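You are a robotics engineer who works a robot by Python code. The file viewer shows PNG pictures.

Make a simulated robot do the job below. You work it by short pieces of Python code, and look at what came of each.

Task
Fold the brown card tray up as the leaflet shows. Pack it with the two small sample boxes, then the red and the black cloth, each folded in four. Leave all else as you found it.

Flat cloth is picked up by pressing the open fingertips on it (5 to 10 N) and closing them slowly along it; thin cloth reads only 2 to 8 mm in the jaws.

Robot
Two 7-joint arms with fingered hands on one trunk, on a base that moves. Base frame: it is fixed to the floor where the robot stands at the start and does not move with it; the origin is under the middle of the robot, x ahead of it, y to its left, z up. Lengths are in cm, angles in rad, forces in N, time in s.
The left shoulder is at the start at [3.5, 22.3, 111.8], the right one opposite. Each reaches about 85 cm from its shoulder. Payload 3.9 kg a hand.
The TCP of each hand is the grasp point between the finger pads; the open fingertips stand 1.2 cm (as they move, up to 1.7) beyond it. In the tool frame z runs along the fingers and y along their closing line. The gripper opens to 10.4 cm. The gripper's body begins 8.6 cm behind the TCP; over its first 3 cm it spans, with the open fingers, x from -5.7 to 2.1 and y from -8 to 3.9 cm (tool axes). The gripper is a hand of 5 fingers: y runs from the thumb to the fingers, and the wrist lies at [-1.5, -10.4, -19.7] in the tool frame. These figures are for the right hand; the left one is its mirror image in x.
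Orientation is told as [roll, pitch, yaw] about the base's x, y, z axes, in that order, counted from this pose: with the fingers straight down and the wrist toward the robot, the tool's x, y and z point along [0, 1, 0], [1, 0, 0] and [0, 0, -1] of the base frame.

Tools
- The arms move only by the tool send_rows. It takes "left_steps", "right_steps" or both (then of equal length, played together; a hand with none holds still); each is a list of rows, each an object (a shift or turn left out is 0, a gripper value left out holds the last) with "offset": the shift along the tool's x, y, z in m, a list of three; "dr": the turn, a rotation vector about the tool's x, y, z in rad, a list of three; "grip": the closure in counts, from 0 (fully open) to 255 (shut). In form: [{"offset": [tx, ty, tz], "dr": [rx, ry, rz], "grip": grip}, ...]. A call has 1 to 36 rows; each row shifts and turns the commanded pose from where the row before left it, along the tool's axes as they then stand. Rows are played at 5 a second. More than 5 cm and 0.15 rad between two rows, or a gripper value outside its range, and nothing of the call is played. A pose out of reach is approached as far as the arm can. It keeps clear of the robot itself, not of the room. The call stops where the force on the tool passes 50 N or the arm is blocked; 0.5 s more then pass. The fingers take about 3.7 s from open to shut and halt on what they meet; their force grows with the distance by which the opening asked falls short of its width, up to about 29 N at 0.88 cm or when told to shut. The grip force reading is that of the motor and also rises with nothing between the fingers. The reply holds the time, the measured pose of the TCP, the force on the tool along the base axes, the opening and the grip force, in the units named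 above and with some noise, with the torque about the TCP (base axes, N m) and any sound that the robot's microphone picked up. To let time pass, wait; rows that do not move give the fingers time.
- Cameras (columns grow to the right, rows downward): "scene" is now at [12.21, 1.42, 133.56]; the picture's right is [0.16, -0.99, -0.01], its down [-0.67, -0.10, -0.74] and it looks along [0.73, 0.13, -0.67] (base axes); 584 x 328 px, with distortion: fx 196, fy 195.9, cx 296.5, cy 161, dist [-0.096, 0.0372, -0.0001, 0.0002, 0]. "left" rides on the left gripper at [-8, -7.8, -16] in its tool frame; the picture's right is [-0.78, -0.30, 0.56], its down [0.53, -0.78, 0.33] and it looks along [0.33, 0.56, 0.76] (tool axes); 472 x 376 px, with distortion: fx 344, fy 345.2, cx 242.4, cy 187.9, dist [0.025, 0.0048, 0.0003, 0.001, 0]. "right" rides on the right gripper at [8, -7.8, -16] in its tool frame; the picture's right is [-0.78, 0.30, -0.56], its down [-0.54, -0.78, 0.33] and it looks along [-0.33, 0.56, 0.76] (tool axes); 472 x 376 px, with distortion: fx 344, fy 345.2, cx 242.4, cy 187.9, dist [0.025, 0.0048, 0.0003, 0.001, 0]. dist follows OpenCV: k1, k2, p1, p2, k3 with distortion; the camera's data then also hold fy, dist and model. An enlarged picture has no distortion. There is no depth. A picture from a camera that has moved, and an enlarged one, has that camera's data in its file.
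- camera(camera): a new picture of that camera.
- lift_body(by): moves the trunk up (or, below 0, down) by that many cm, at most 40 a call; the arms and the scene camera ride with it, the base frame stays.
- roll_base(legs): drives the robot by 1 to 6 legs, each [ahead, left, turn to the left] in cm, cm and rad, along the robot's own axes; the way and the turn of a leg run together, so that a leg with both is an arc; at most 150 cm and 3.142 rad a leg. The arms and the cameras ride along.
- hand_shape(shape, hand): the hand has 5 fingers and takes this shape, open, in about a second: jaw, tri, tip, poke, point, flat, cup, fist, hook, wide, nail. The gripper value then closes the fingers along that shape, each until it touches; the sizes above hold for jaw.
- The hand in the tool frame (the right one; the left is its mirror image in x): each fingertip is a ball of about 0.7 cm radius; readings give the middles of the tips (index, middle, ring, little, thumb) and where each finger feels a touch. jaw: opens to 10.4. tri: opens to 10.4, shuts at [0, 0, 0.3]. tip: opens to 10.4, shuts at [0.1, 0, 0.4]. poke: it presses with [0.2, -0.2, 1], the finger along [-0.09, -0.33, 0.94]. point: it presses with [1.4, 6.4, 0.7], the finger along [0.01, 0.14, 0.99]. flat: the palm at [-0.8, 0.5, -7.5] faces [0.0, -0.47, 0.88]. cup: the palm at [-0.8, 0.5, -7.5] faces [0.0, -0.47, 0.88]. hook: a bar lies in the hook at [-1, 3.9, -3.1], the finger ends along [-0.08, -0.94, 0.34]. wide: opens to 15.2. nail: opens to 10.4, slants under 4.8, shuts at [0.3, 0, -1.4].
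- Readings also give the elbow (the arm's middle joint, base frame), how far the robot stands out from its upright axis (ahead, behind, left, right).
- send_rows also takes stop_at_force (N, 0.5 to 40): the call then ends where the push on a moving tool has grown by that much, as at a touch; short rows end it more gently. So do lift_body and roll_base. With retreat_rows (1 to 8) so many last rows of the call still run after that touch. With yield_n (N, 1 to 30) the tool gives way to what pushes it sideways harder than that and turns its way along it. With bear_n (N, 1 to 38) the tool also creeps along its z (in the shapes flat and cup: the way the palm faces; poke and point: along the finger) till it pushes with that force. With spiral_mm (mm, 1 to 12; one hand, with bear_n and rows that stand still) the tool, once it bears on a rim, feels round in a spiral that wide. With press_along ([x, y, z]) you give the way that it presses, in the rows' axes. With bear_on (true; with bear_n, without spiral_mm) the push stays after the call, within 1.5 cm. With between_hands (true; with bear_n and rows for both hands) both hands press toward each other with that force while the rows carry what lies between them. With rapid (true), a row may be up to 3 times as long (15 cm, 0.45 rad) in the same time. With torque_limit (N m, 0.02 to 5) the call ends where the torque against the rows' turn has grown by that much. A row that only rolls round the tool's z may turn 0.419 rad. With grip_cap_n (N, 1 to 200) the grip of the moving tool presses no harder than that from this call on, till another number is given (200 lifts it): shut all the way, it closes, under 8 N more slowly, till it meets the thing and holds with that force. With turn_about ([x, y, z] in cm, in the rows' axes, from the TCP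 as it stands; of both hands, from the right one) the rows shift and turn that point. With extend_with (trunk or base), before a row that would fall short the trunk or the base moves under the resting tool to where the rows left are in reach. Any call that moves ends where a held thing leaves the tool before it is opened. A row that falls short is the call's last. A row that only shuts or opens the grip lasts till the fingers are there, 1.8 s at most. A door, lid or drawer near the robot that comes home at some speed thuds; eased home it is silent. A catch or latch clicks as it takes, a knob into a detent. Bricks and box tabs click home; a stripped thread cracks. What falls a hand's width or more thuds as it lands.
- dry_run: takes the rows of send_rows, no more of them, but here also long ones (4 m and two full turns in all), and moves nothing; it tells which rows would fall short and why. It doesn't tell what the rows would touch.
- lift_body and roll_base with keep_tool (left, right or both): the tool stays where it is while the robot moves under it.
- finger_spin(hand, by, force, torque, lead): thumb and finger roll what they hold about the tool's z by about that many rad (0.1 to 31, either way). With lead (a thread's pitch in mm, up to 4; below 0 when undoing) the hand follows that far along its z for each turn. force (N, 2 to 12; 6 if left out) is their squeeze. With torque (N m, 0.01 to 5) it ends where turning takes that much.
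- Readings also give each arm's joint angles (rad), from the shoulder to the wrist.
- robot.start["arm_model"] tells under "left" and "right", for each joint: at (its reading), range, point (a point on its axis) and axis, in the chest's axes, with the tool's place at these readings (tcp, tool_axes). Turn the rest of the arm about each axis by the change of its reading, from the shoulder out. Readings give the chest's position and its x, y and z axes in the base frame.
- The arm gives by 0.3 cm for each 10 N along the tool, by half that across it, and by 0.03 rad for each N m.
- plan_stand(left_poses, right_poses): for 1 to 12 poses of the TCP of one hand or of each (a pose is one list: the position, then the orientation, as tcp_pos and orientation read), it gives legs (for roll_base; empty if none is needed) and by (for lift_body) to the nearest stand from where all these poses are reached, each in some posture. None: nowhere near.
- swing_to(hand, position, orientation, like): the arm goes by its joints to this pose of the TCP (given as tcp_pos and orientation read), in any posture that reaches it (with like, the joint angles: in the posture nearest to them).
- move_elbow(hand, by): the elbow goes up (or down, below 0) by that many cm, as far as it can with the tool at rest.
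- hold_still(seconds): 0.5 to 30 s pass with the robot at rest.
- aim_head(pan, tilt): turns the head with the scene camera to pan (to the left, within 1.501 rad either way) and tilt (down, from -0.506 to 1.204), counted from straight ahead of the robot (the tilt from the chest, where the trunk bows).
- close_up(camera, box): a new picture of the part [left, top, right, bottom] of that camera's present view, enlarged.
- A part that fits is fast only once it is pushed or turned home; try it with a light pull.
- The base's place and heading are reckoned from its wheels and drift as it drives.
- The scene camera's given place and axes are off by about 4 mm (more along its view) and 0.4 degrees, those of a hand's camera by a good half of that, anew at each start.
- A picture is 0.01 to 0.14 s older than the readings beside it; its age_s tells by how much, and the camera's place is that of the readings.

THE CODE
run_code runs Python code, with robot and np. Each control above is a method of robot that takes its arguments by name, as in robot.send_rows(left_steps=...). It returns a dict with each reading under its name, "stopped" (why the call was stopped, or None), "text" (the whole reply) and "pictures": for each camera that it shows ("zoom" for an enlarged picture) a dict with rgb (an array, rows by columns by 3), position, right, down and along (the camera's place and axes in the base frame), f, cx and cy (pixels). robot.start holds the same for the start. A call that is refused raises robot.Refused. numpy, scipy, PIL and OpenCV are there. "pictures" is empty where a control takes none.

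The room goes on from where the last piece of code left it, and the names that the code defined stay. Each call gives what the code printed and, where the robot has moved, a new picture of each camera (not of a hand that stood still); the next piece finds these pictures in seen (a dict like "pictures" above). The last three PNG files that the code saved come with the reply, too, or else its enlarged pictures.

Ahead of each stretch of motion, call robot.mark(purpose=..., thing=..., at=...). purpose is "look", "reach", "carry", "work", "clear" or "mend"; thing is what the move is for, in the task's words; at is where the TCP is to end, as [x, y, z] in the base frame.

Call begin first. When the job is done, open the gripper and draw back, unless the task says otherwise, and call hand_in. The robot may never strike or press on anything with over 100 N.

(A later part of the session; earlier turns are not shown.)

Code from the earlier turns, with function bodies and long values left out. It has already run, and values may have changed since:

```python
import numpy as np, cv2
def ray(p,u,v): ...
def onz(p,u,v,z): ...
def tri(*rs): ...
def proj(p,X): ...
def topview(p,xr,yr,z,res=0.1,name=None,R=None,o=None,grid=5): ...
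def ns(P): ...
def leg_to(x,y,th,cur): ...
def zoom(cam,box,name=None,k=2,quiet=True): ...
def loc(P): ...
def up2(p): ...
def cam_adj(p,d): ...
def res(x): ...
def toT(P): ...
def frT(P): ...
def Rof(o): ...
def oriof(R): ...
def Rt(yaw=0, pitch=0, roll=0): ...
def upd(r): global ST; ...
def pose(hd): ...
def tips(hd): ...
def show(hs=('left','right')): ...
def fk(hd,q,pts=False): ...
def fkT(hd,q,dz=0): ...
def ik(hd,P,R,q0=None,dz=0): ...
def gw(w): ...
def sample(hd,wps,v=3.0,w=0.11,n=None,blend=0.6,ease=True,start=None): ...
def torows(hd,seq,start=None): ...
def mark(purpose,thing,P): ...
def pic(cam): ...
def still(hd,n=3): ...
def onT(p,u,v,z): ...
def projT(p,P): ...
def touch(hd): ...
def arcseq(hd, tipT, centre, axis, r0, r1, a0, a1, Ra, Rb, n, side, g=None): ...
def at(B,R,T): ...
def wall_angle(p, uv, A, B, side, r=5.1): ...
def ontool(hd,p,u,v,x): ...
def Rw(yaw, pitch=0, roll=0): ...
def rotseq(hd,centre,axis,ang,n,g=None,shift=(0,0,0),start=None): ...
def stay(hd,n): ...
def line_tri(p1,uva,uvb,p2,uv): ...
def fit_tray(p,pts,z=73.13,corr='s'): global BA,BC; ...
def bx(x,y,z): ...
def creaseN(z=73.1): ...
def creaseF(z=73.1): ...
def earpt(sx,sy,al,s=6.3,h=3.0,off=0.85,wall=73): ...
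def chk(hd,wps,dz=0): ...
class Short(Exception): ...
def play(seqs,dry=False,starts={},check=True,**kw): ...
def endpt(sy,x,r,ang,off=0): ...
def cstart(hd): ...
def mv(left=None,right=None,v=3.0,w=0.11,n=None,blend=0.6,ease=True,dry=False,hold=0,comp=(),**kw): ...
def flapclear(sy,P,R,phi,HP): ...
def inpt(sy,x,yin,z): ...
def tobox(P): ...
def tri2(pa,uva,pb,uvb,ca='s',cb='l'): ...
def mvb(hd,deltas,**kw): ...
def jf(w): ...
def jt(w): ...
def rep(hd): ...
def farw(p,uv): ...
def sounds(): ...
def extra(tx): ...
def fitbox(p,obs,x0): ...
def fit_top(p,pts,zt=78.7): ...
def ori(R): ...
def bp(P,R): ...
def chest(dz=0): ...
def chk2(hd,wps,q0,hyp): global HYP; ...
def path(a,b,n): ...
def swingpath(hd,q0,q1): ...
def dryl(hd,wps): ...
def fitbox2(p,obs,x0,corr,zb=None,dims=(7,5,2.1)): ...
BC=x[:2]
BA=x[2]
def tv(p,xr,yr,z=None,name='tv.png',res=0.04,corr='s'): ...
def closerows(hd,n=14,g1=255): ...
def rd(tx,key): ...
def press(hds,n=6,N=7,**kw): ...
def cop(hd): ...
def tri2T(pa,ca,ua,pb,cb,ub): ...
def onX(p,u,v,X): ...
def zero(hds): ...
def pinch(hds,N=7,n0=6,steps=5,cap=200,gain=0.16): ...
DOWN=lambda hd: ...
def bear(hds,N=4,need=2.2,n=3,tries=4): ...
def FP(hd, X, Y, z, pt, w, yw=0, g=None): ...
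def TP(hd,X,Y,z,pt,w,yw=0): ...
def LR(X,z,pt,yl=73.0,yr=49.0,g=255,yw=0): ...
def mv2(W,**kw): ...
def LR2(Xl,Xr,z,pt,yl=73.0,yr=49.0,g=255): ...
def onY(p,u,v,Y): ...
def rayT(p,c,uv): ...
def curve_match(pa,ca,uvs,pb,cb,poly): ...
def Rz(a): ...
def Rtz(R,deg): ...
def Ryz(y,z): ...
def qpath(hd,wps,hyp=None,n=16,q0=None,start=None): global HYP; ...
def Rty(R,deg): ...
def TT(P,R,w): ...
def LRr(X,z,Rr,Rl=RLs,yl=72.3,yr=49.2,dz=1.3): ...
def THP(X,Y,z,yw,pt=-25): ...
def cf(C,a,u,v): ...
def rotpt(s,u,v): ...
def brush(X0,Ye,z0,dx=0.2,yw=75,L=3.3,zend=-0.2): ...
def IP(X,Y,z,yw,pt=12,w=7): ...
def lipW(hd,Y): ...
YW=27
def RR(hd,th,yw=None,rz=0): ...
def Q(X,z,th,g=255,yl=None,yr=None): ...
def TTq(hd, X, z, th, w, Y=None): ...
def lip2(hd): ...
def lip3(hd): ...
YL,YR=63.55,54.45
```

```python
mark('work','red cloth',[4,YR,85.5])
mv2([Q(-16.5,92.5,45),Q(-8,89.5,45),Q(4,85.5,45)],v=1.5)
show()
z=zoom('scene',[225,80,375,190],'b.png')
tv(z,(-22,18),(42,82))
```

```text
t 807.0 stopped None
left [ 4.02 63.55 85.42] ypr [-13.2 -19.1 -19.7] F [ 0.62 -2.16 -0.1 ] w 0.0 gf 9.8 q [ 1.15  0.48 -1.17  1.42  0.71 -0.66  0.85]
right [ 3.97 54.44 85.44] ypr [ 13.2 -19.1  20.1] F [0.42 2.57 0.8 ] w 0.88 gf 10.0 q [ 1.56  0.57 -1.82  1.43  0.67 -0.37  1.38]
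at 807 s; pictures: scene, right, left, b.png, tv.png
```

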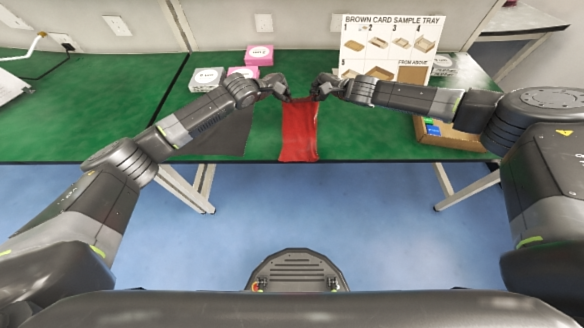

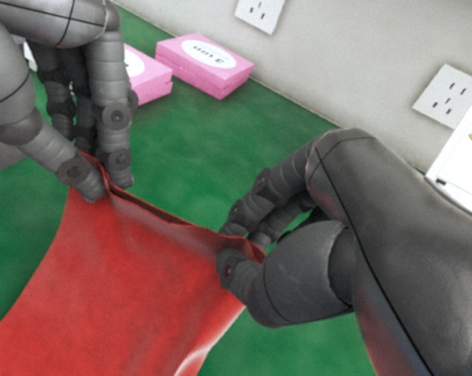

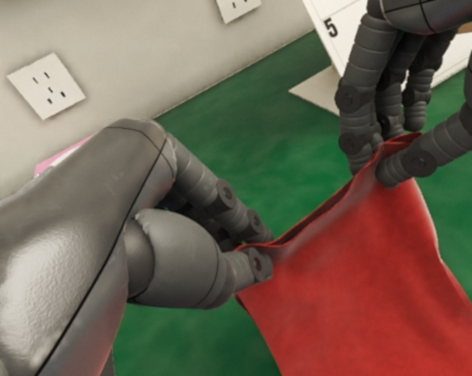

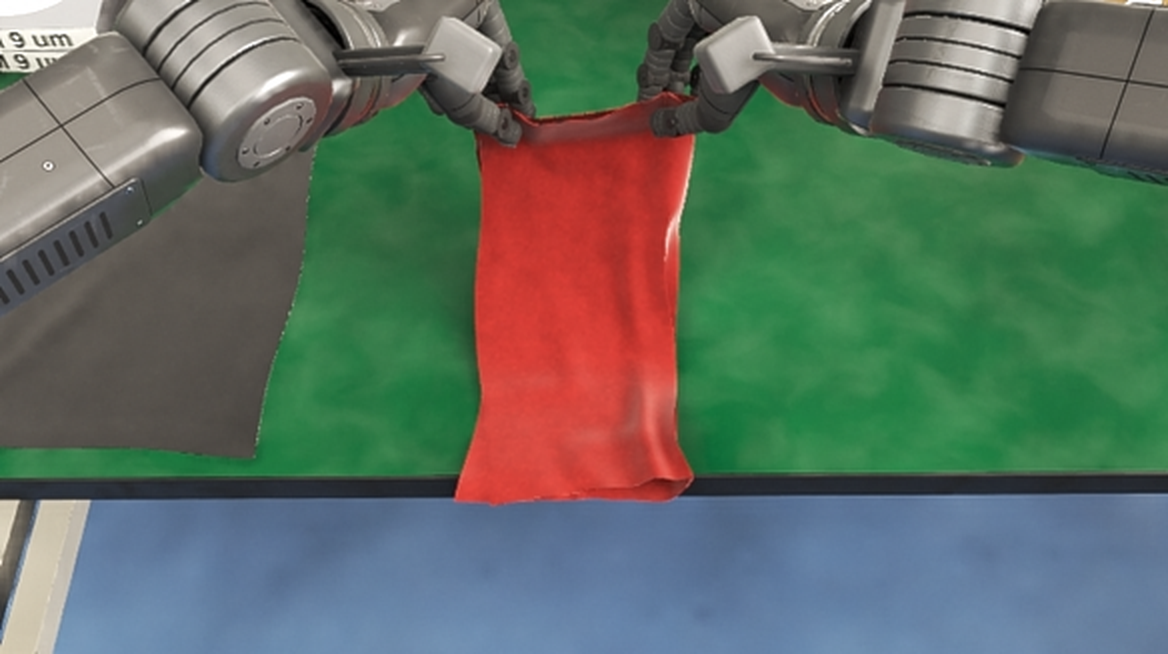

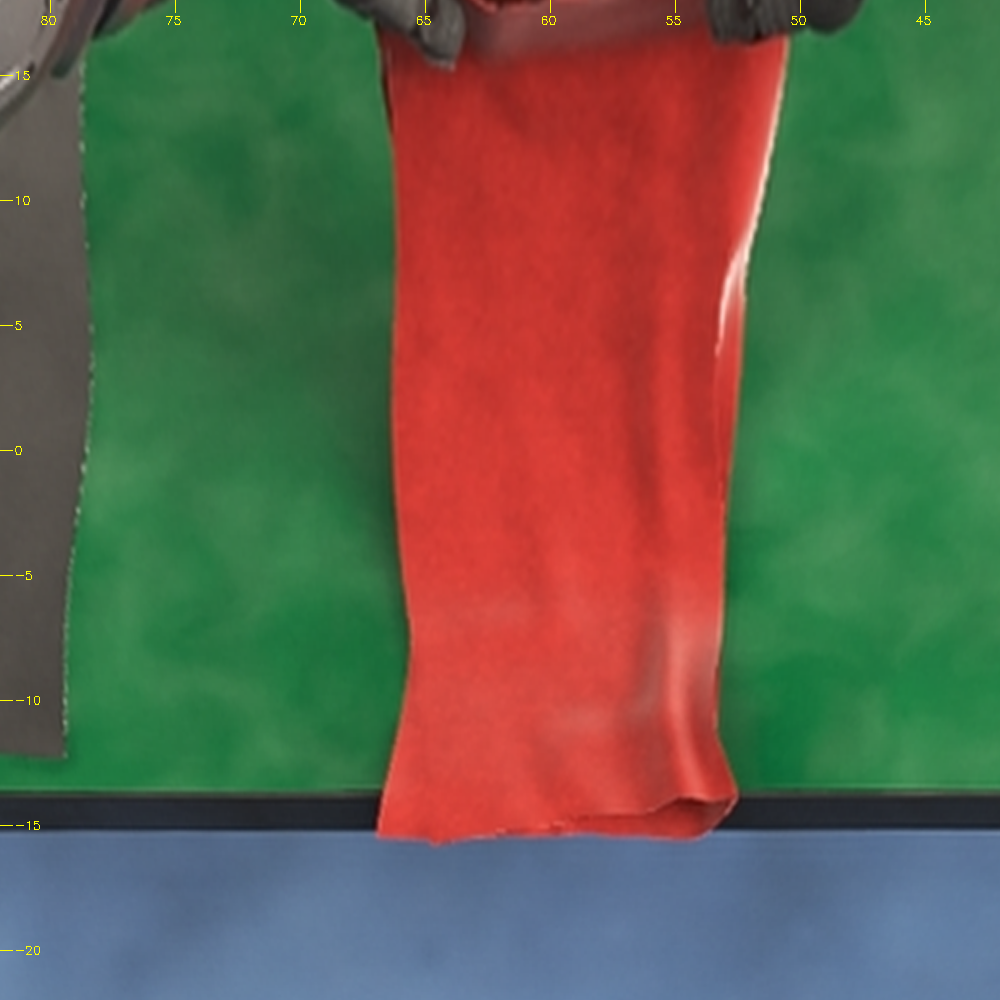

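```python
YL,YR=63.75,54.65
mark('work','red cloth',[-14,YR,75.6])
mv2([Q(-0.4,84.2,45),Q(-5.4,82.5,38),Q(-10.2,79.1,31)],v=1.2)
show()
z=zoom('scene',[250,110,350,180],'b.png')
tv(z,(-22,8),(45,75))
```

```text
t 810.9 stopped None
left [-10.22  63.77  79.13] ypr [-14.6 -32.6 -16.1] F [ 1.25 -2.06  0.1 ] w 0.0 gf 10.5 q [ 0.59  0.62 -1.01  1.92 -0.14 -0.67  1.21]
right [-10.23  54.63  79.13] ypr [ 14.8 -32.6  15.7] F [0.22 2.49 1.  ] w 0.88 gf 10.2 q [ 0.98  0.78 -1.5   1.94 -0.34 -0.7   1.74]
at 811 s; pictures: scene, right, left, b.png, tv.png
```

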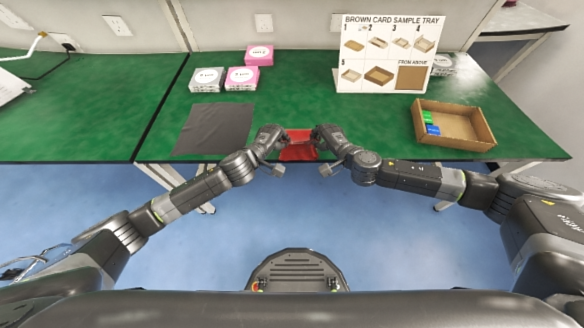

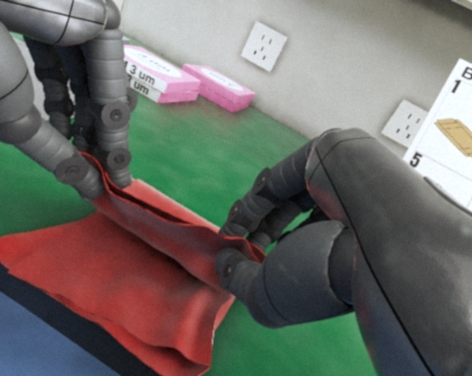

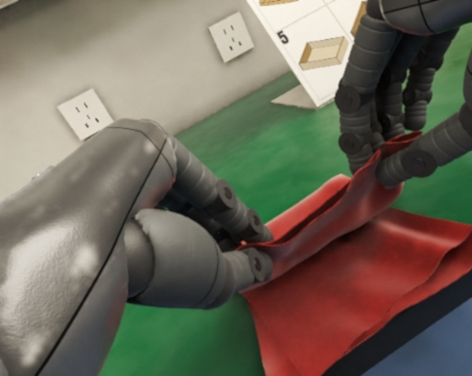

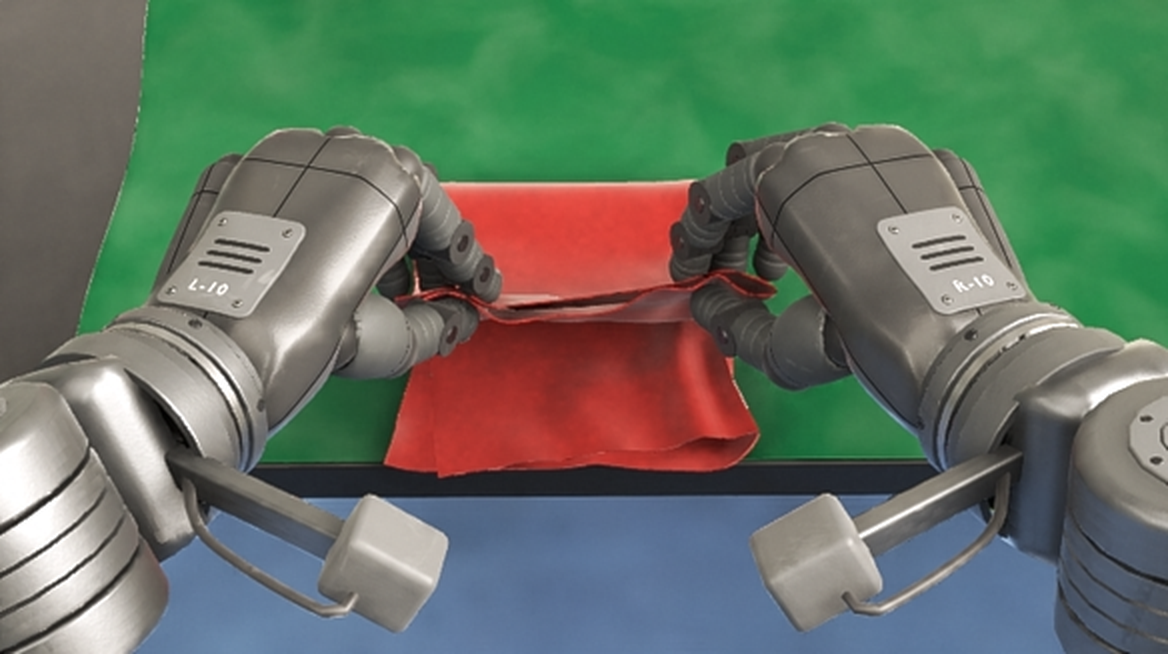

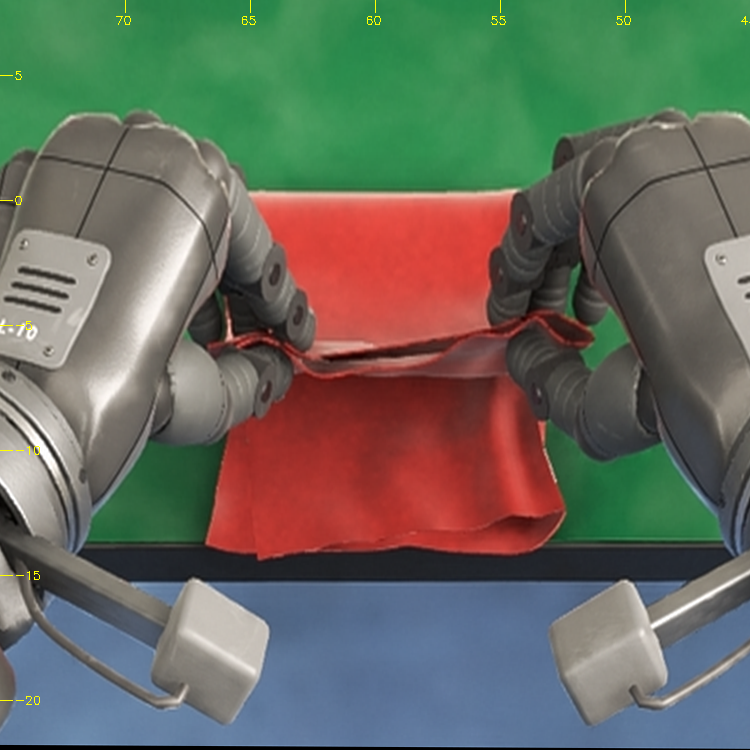

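```python
mark('work','red cloth',[-12.7,YR,75.7])
mv2([Q(-12.7,75.7,26)],v=0.8)
z=zoom('scene',[250,110,350,180],'a.png')
show();print(tips('left').round(2),tips('right').round(2))
```

```text
t 812.7 stopped None
left [-12.73  63.75  75.69] ypr [-15.7 -37.5 -14.4] F [ 1.08 -1.64  0.  ] w 0.0 gf 9.9 q [ 0.38  0.57 -0.92  1.9  -0.44 -0.54  1.27]
right [-12.7   54.63  75.74] ypr [ 15.2 -37.7  14.9] F [0.48 1.58 0.9 ] w 0.86 gf 9.8 q [ 0.79  0.77 -1.46  1.91 -0.67 -0.7   1.88]
[[-12.32  62.78  75.75]
 [-11.94  64.59  75.22]
 [-11.57  66.29  75.04]
 [-11.41  67.96  75.99]
 [-13.2   63.83  74.93]] [[-12.13  55.51  76.19]
 [-11.5   53.87  75.89]
 [-11.16  52.39  75.55]
 [-11.02  50.57  76.37]
 [-13.09  54.64  75.43]]
at 813 s; pictures: scene, right, left, a.png
```

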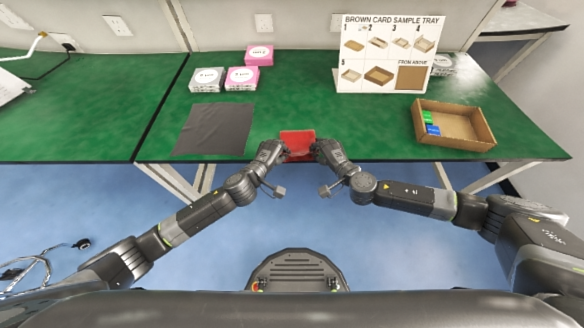

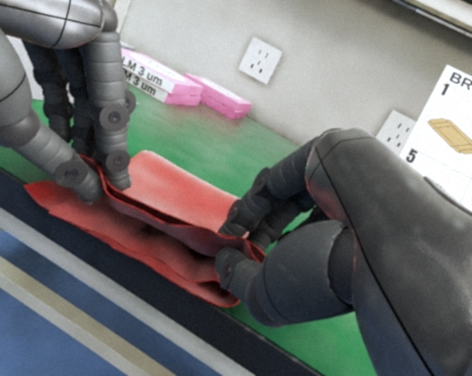

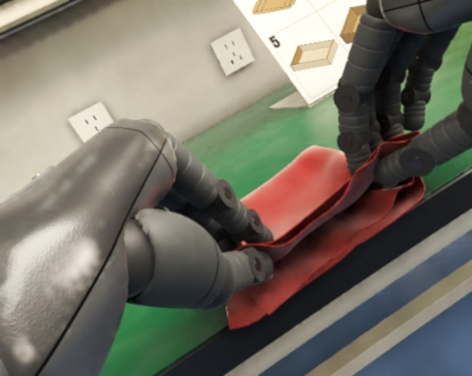

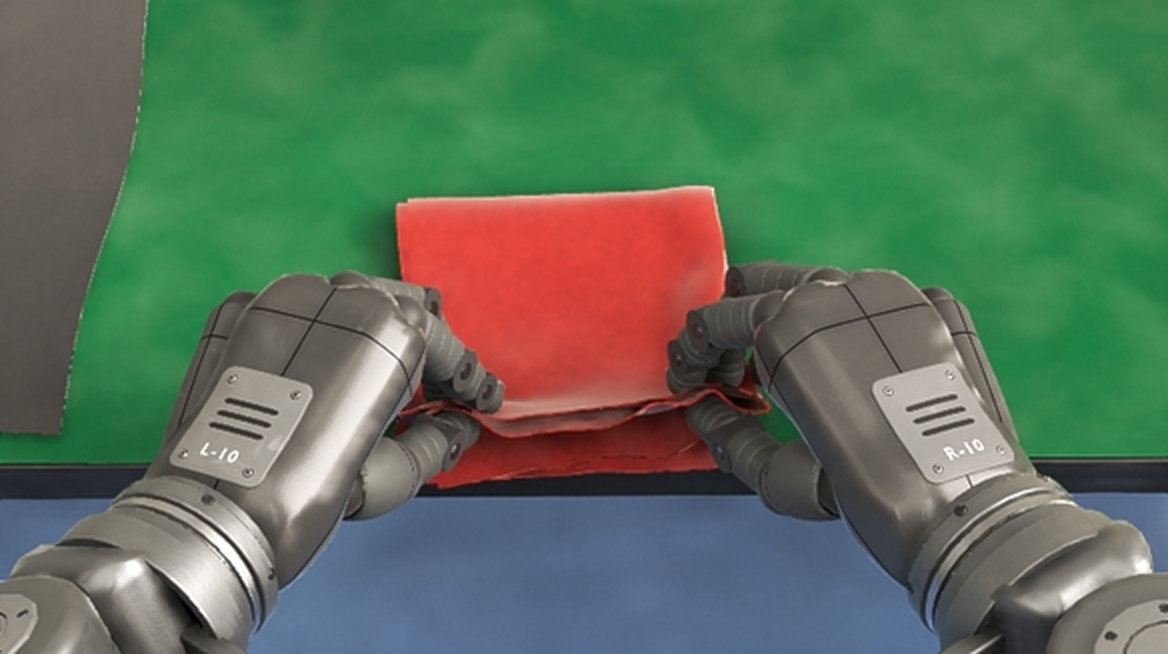

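```python
mark('clear','red cloth',[-15.6,YR,76.2])
mv2([Q(-12.6,76.1,26,gw(2.0))],n=4,ease=False,hold=1)
mv2([Q(-14.2,76.1,24,gw(2.4)),Q(-15.6,75.9,20,gw(3.2))],v=0.8)
show();print(tips('left').round(2),tips('right').round(2))
z=zoom('scene',[250,110,350,180],'a.png')
tv(z,(-22,8),(45,75))
```

```text
t 817.3 stopped None
left [-15.48  63.75  75.95] ypr [-17.3 -43.2 -12.2] F [ 0.86 -0.24  0.  ] w 3.12 gf 0.1 q [ 0.22  0.55 -0.84  1.94 -0.7  -0.47  1.33]
right [-15.61  54.63  75.93] ypr [ 17.  -43.3  12.3] F [0.71 0.04 1.5 ] w 2.95 gf 0.0 q [ 0.68  0.79 -1.44  1.96 -0.9  -0.76  1.93]
[[-13.98  62.57  77.32]
 [-13.08  64.06  77.06]
 [-12.64  65.63  76.96]
 [-12.65  67.4   77.87]
 [-16.95  64.14  74.13]] [[-14.03  55.89  77.35]
 [-13.33  54.24  77.06]
 [-12.78  52.61  76.98]
 [-12.7   50.93  77.81]
 [-17.01  54.27  74.17]]
at 817 s; pictures: scene, right, left, a.png, tv.png
```

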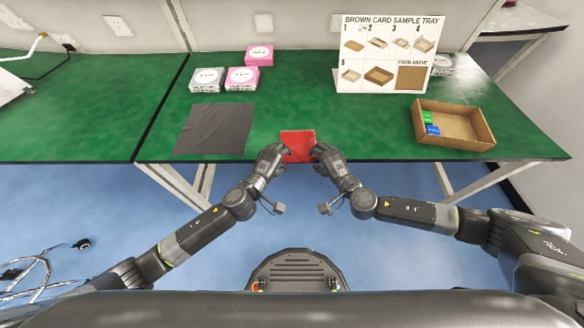

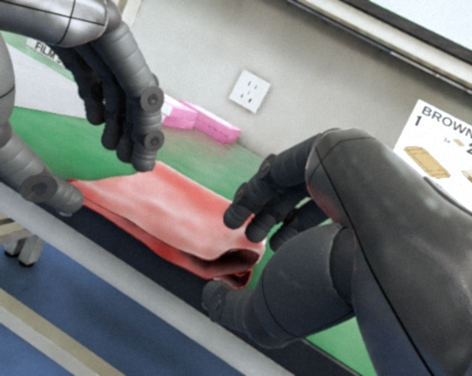

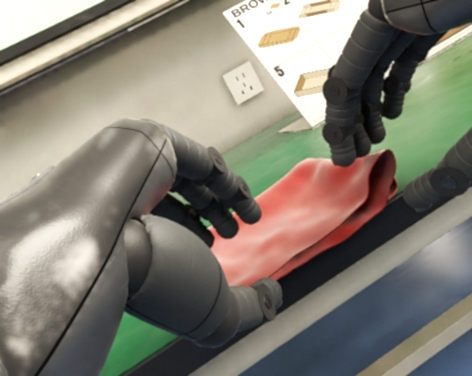

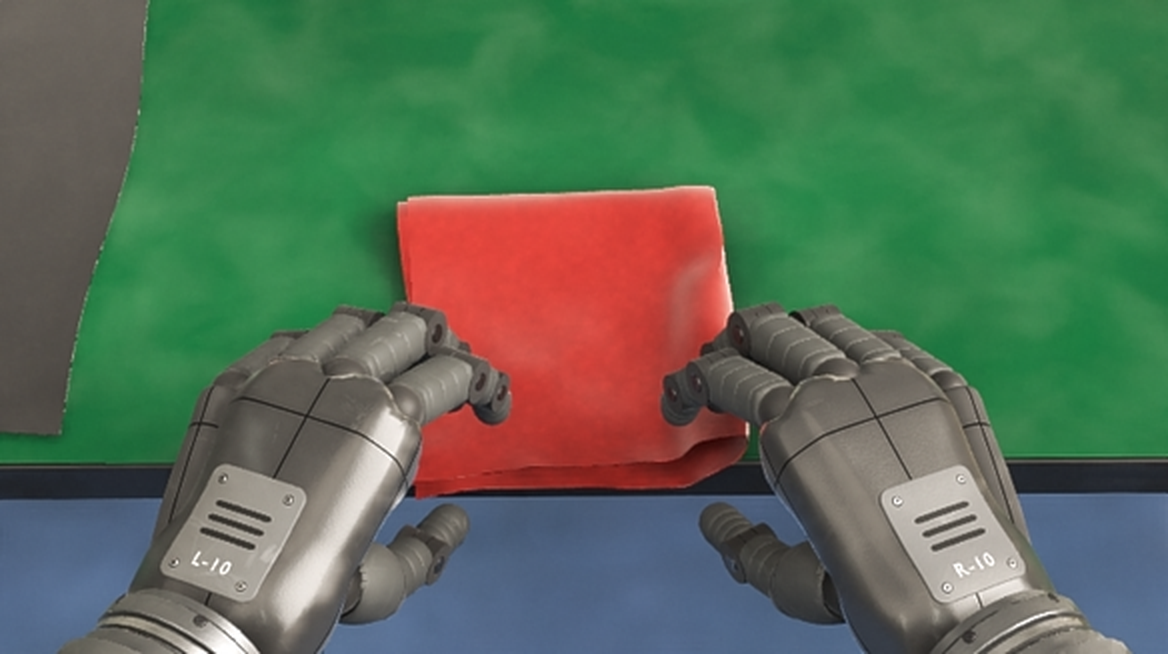

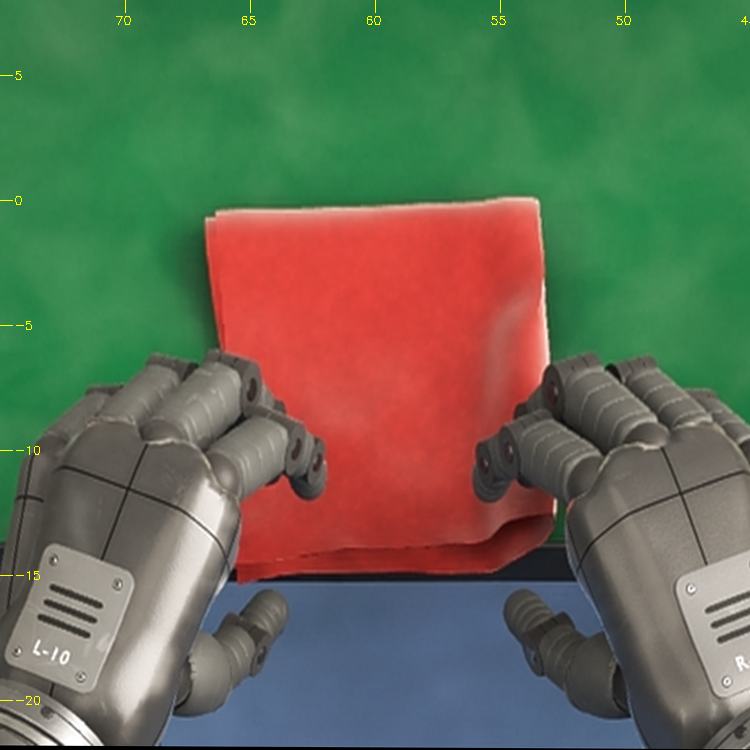

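```python
YL,YR=63.2,54.9
def IPq(hd,X,z,pt,w,Y=None):
    # pose by the index fingertip; the TCP keeps to the line Y
    s=1 if hd=='right' else -1
    R=Rt(s*YW,pt);P=np.array([X,0,z])-R@[0.6*s,w/2+0.68,0.35];P[1]=Y or (YR if s>0 else YL);return (P,R,gw(w))
def prs(hd): return [IPq(hd,-12.2,76.6,-50,5.2),IPq(hd,-11.3,75.2,-52,5.6),IPq(hd,-11.3,74.15,-52,5.6)]
for w_ in prs('right'): print((w_[0]+w_[1]@[0,-10.4*(1-w_[2]/255)/2-0.78,0.3]).round(2))
mark('reach','red cloth',prs('right')[-1][0])
zero(['left','right'])
mv(left=prs('left'),right=prs('right'),v=1.2,blend=0.3,hold=1)
show();print(tips('left').round(2),tips('right').round(2))
```

```text
[-15.77  54.02  71.54]
[-14.93  54.01  69.67]
[-14.93  54.01  68.62]
t 819.5 stopped None
left [-13.28  63.2   71.53] ypr [-27.1 -51.7   0. ] F [1.04 0.41 0.3 ] w 5.48 gf 0.0 q [-0.05  0.06 -0.32  1.67 -1.35  0.15  1.36]
right [-13.21  54.97  71.62] ypr [ 27.  -52.1  -0. ] F [ 0.59 -0.39  1.5 ] w 5.5 gf 0.2 q [ 0.63  0.67 -1.46  1.68 -1.33 -0.78  2.15]
[[-11.38  61.58  73.94]
 [-10.57  63.02  74.08]
 [-10.05  64.72  74.25]
 [-10.04  66.4   75.28]
 [-15.07  64.15  68.54]] [[-11.32  56.64  74.23]
 [-10.5   55.17  74.1 ]
 [ -9.94  53.53  74.45]
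 [-10.01  51.75  75.39]
 [-14.88  54.03  68.57]]
at 820 s; pictures: scene, right, left
```

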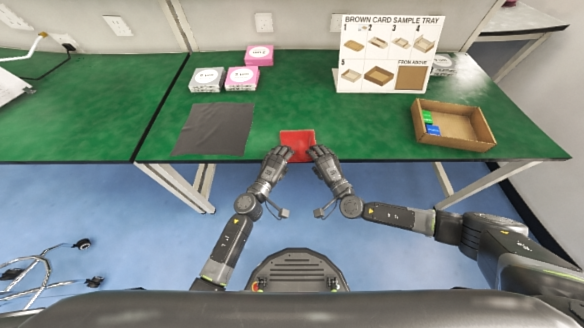

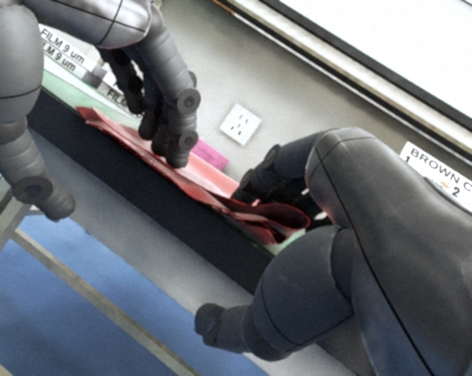

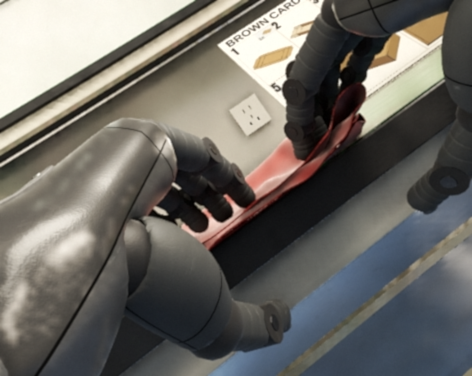

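```python
def drg(hd):
    z=74.0 if hd=='right' else 73.95
    return [IPq(hd,-11.45,z,-53,5.5),IPq(hd,-13.2,z,-65,4.2)]
for w_ in drg('right'): print((w_[0]+w_[1]@[0,-10.4*(1-w_[2]/255)/2-0.78,0.3]).round(2))
mark('work','red cloth',drg('right')[-1][0])
mv(left=drg('left'),right=drg('right'),n=7,blend=0.2)
show();print(tips('left').round(2),tips('right').round(2))
zr=zoom('right',[20,90,320,330],'a.png');zl=zoom('left',[152,90,452,330],'b.png')
z=zoom('scene',[250,110,350,180]);tv(z,(-22,8),(45,75))
```

```text
[-14.95  54.04  68.47]
[-15.1   54.47  68.89]
t 822.7 stopped None
left [-14.16  63.19  71.68] ypr [-27.1 -65.3   0.3] F [ 1.29 -0.21 -0.2 ] w 4.22 gf 0.1 q [ 0.01  0.21 -0.52  1.5   0.24  0.46 -0.1 ]
right [-14.29  54.87  71.61] ypr [ 26.9 -65.4   0.1] F [ 1.22 -0.29  1.3 ] w 4.2 gf 0.0 q [ 0.58  0.61 -1.51  1.51 -1.69 -1.    2.44]
[[-13.08  61.94  74.1 ]
 [-12.27  63.44  74.1 ]
 [-11.79  65.15  74.35]
 [-12.12  66.85  74.85]
 [-14.99  63.57  68.86]] [[-13.2   56.1   74.02]
 [-12.44  54.58  74.07]
 [-11.92  52.9   74.23]
 [-12.25  51.22  74.88]
 [-15.1   54.46  68.86]]
at 823 s; pictures: scene, right, left, a.png, b.png, tv.png
```

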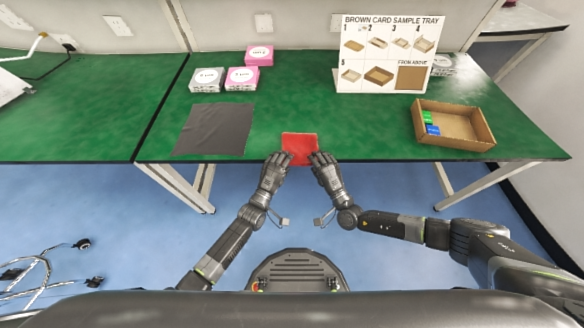

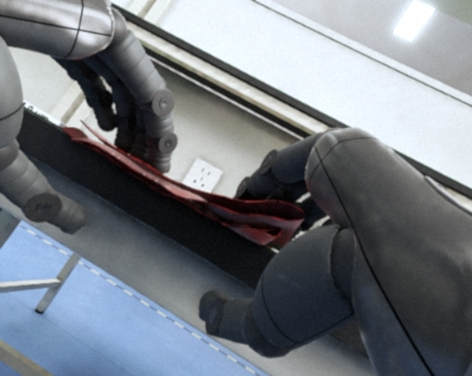

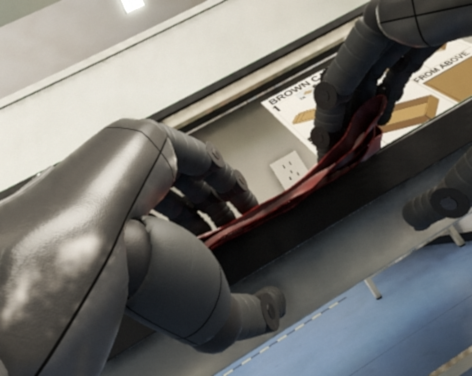

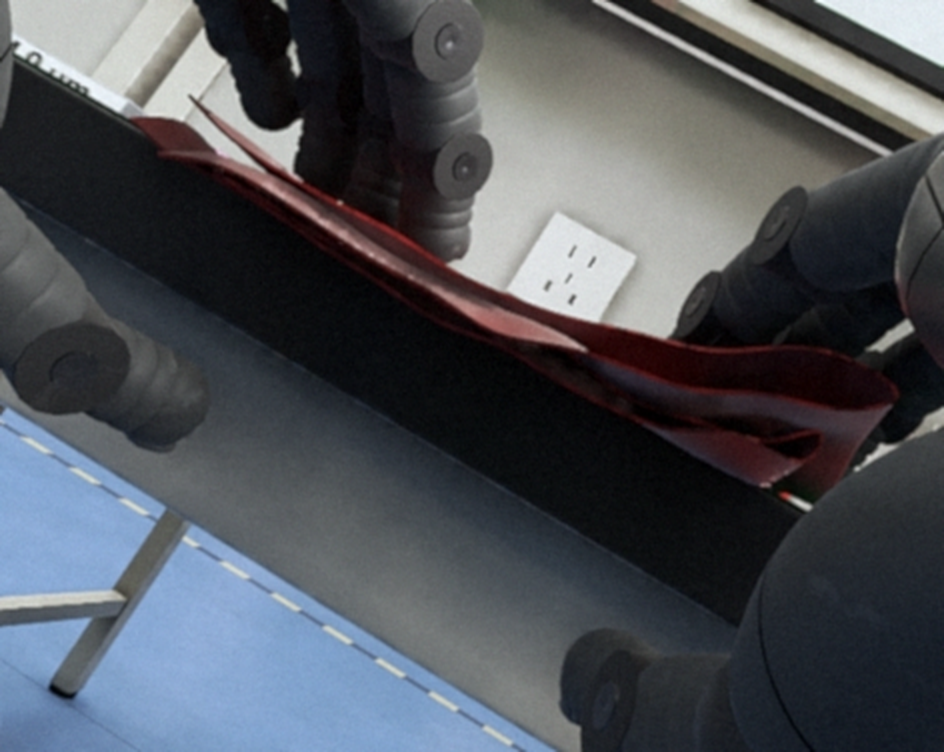

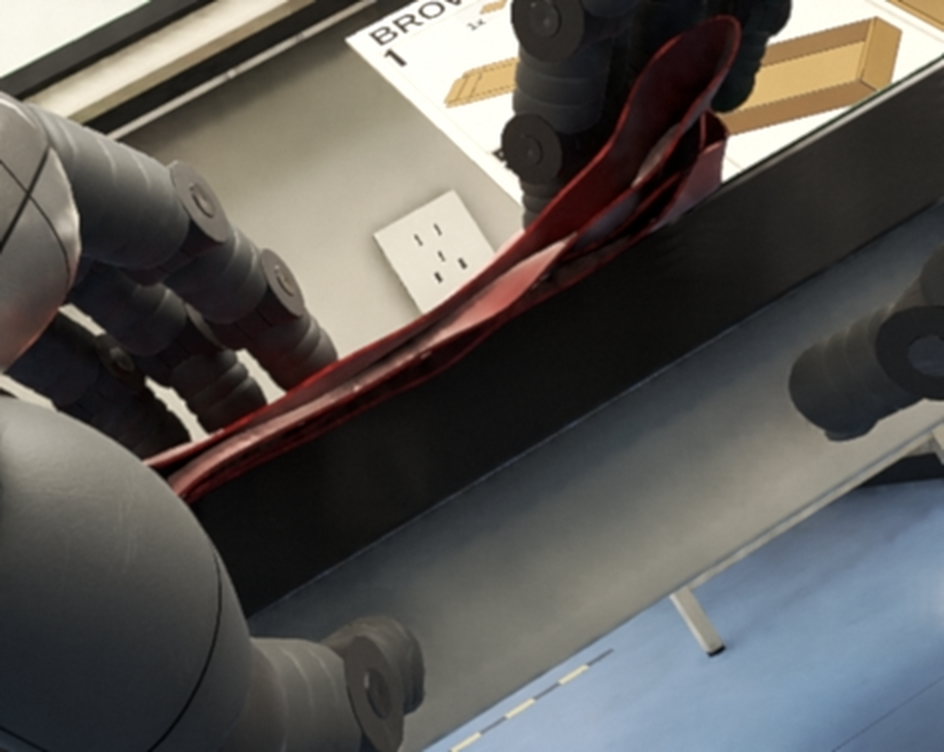

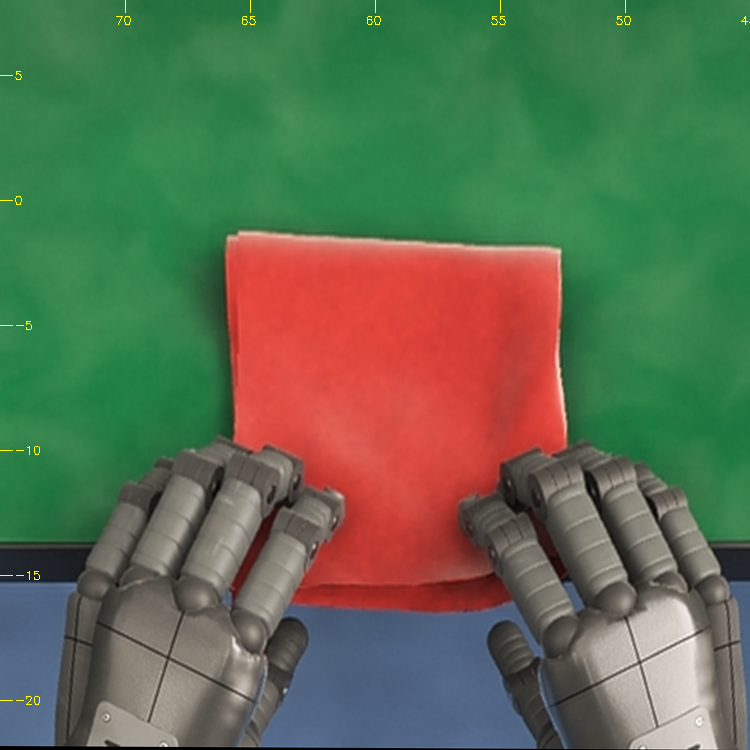

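```python
print(tri2T(zr,'r',(820,437),zl,'l',(712,116)),tri2T(zr,'r',(895,395),zl,'l',(738,25)),tri2T(zr,'r',(585,352),zl,'l',(575,235)))
zt=zoom('scene',[400,85,510,160],'a.png')
print(BC,BA)
W=[Q(-14.7,73.6,0),Q(-15,77,4),Q(-13,85,25),Q(-10,92,40),Q(2,85,40),Q(-7,78.3,26)]
q=qpath('left',[w[0] for w in W],n=24)
```

```text
(array([-14.87,  53.21,  74.06]), 0.01) (array([-16.11,  52.53,  75.07]), 0.03) (array([-16.26,  57.25,  73.2 ]), 0.04)
[ 0.79 -0.83] -0.18509146417474953
l [-14.3  63.2  72. ] [ 0.01  0.21 -0.52  1.52  0.25  0.43 -0.1 ] 0.0 elb [-59.  89.  80.]
l [-14.4  63.2  72.5] [-0.01  0.21 -0.51  1.56  0.25  0.39 -0.11] 0.0 elb [-59.  89.  80.]
l [-14.6  63.2  73.1] [-0.02  0.21 -0.5   1.6   0.25  0.34 -0.11] 0.0 elb [-60.  89.  80.]
l [-14.7  63.2  74.2] [-0.03  0.22 -0.49  1.66  0.25  0.27 -0.12] 0.0 elb [-60.  89.  80.]
l [-14.5  63.2  79.1] [-0.05  0.17 -0.4   1.92  0.27 -0.15 -0.09] 0.0 elb [-61.  87.  80.]
l [-13.2  63.2  83.9] [ 0.06  0.07 -0.33  2.09  0.25 -0.67  0.01] 0.0 elb [-57.  84.  79.]
l [-11.1  63.2  89.2] [ 0.31 -0.01 -0.28  2.12  0.26 -1.16  0.14] 0.0 elb [-49.  82.  80.]
l [-7.3 63.2 90.4] [ 0.49 -0.03 -0.24  1.97  0.3  -1.28  0.17] 0.0 elb [-44.  81.  83.]
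l [-2.1 63.2 87.4] [ 0.56 -0.03 -0.22  1.74  0.35 -1.12  0.1 ] 0.0 elb [-42.  81.  84.]
l [ 0.6 63.2 84.2] [ 0.57 -0.02 -0.22  1.58  0.38 -0.96  0.03] 0.0 elb [-41.  81.  84.]
l [-3.9 63.2 80.6] [ 0.34  0.01 -0.26  1.72  0.38 -0.75 -0.04] 0.0 elb [-48.  83.  81.]
l [-7.  63.2 78.3] [ 0.21  0.04 -0.29  1.77  0.38 -0.58 -0.09] 0.0 elb [-52.  84.  80.]
at 823 s; pictures: a.png
```

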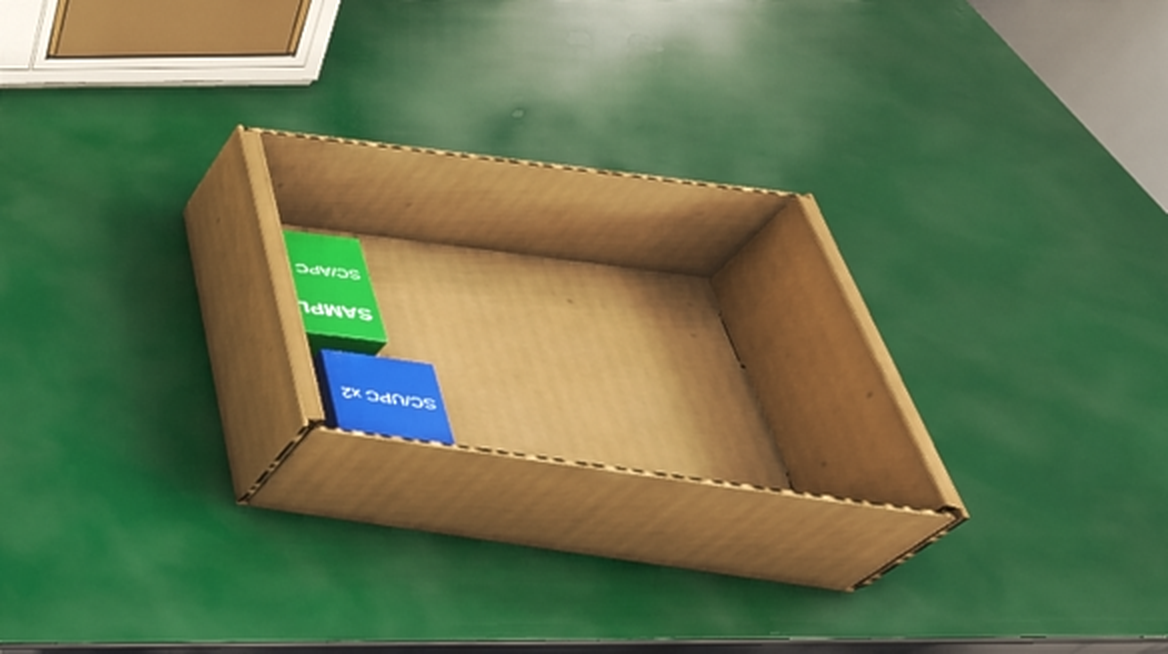

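```python
def pin(hd):
    z=74.0 if hd=='right' else 73.9
    a=IPq(hd,-13.55,z,-68,2.6);b=IPq(hd,-13.95,z,-67,1.2);c=IPq(hd,-14.3,z+0.15,-64,0.2)
    return [a,b,(c[0],c[1],255)]
for w_ in pin('right'): print(w_[0].round(2),(w_[0]+w_[1]@[0,-10.4*(1-w_[2]/255)/2-0.78,0.3]).round(2))
mark('reach','red cloth',pin('right')[-1][0])
mv(left=pin('left'),right=pin('right'),n=10,hold=4,blend=0.2,grip_cap_n=10)
show();print(tips('left').round(2),tips('right').round(2))
zr=zoom('right',[20,90,320,330],'a.png');zl=zoom('left',[152,90,452,330],'b.png')
z=zoom('scene',[250,110,350,180]);tv(z,(-22,8),(45,75))
```

```text
[-14.23  54.9   72.3 ] [-14.68  54.67  70.25]
[-14.41  54.9   72.96] [-14.64  54.78  71.58]
[-14.61  54.9   73.6 ] [-14.68  54.87  72.77]
t 825.6 stopped None
left [-14.67  63.24  73.81] ypr [-27.2 -64.4   0.1] F [ 1.07 -0.15  5.5 ] w 0.0 gf 9.7 q [-0.02  0.22 -0.51  1.61  0.25  0.36 -0.11]
right [-14.57  54.92  73.77] ypr [ 27.1 -64.2  -0.2] F [ 1.35 -0.14  4.5 ] w 0.0 gf 10.3 q [ 0.58  0.65 -1.48  1.62 -1.62 -0.95  2.35]
[[-14.59  62.33  74.05]
 [-13.59  63.87  74.08]
 [-13.34  65.66  73.91]
 [-13.59  67.45  74.51]
 [-14.82  63.15  72.67]] [[-14.31  55.87  73.98]
 [-13.34  54.22  73.96]
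 [-13.26  52.43  73.88]
 [-13.56  50.7   74.55]
 [-14.67  54.9   72.78]]
at 826 s; pictures: scene, right, left, a.png, b.png, tv.png
```

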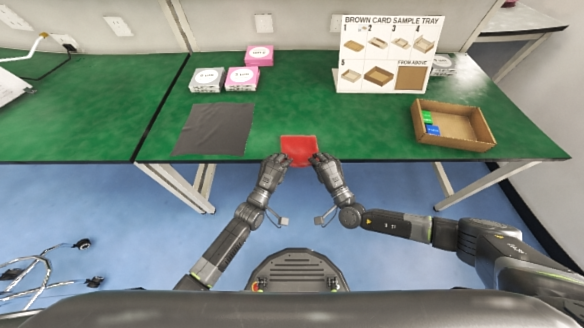

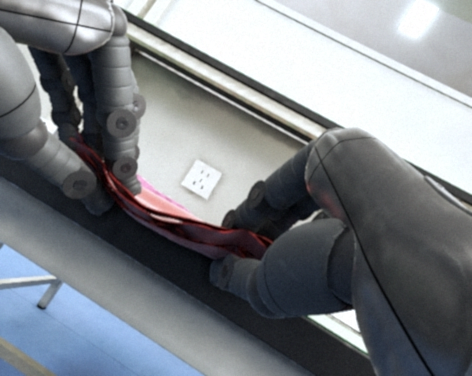

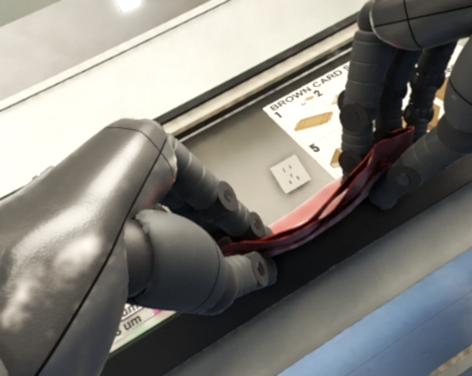

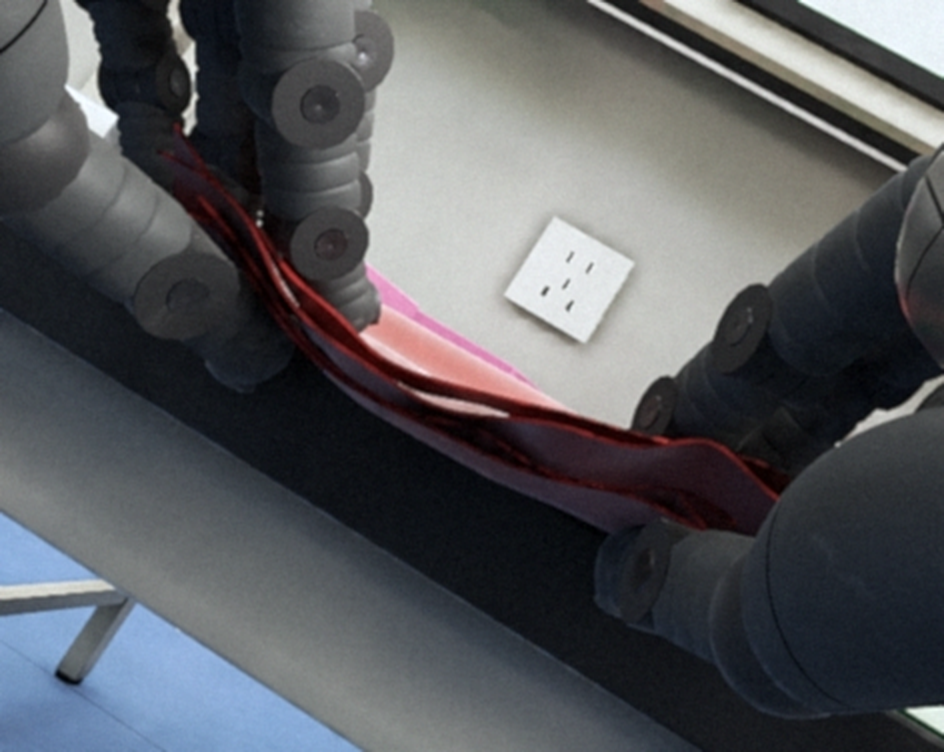

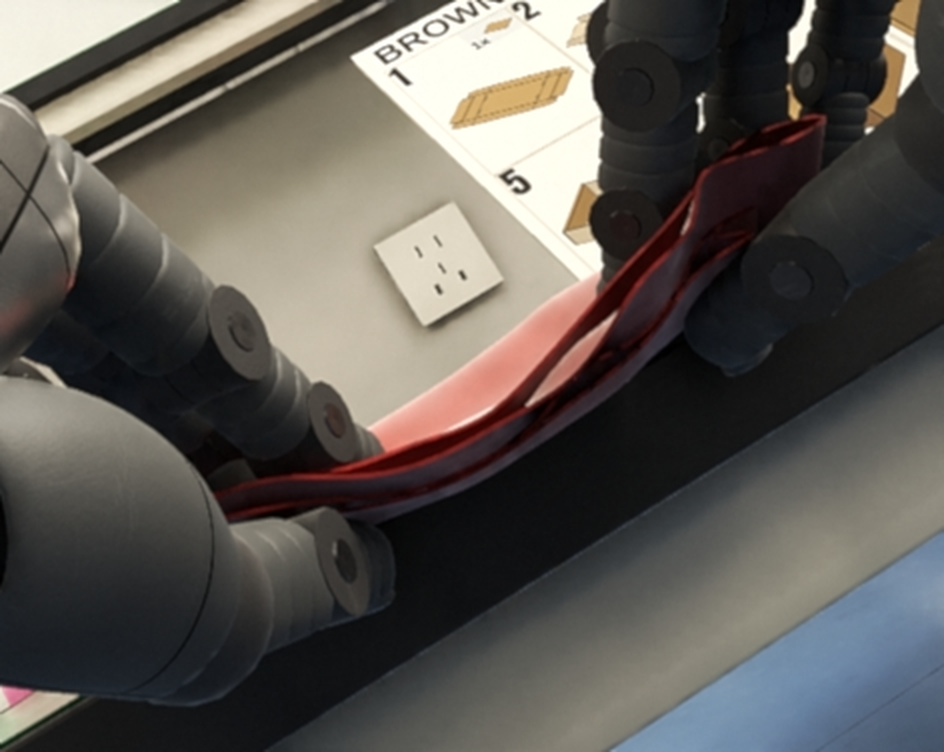

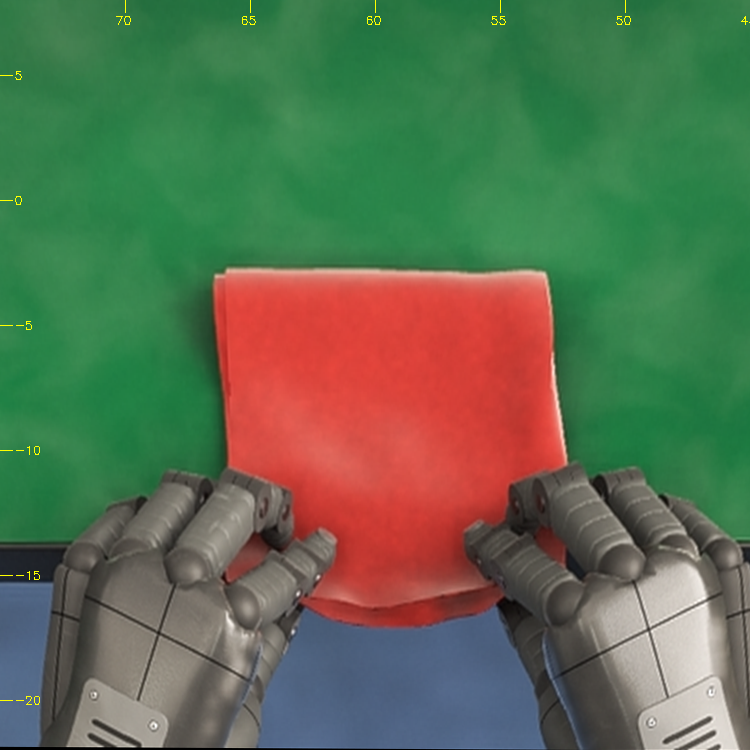

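```python
YL,YR=63.4,54.7
mark('carry','red cloth',bx(-1.5,-8,78.3))
mv2([Q(-14.6,77,2),Q(-10.5,85,22),Q(-3,92,38)],v=2.0)
show()
z=zoom('scene',[250,70,350,150],'a.png')
```

```text
t 828.8 stopped None
left [-2.7  63.33 91.52] ypr [-13.8 -25.4 -18. ] F [ 0.55 -2.24 -0.2 ] w 0.0 gf 9.9 q [ 0.69  0.22 -0.46  1.83  0.42 -1.11  0.43]
right [-2.74 54.88 91.76] ypr [ 14.1 -25.5  18.2] F [0.57 2.58 0.5 ] w 0.0 gf 10.0 q [ 1.45  0.74 -1.56  1.84  0.45 -0.66  1.41]
at 829 s; pictures: scene, right, left, a.png
```

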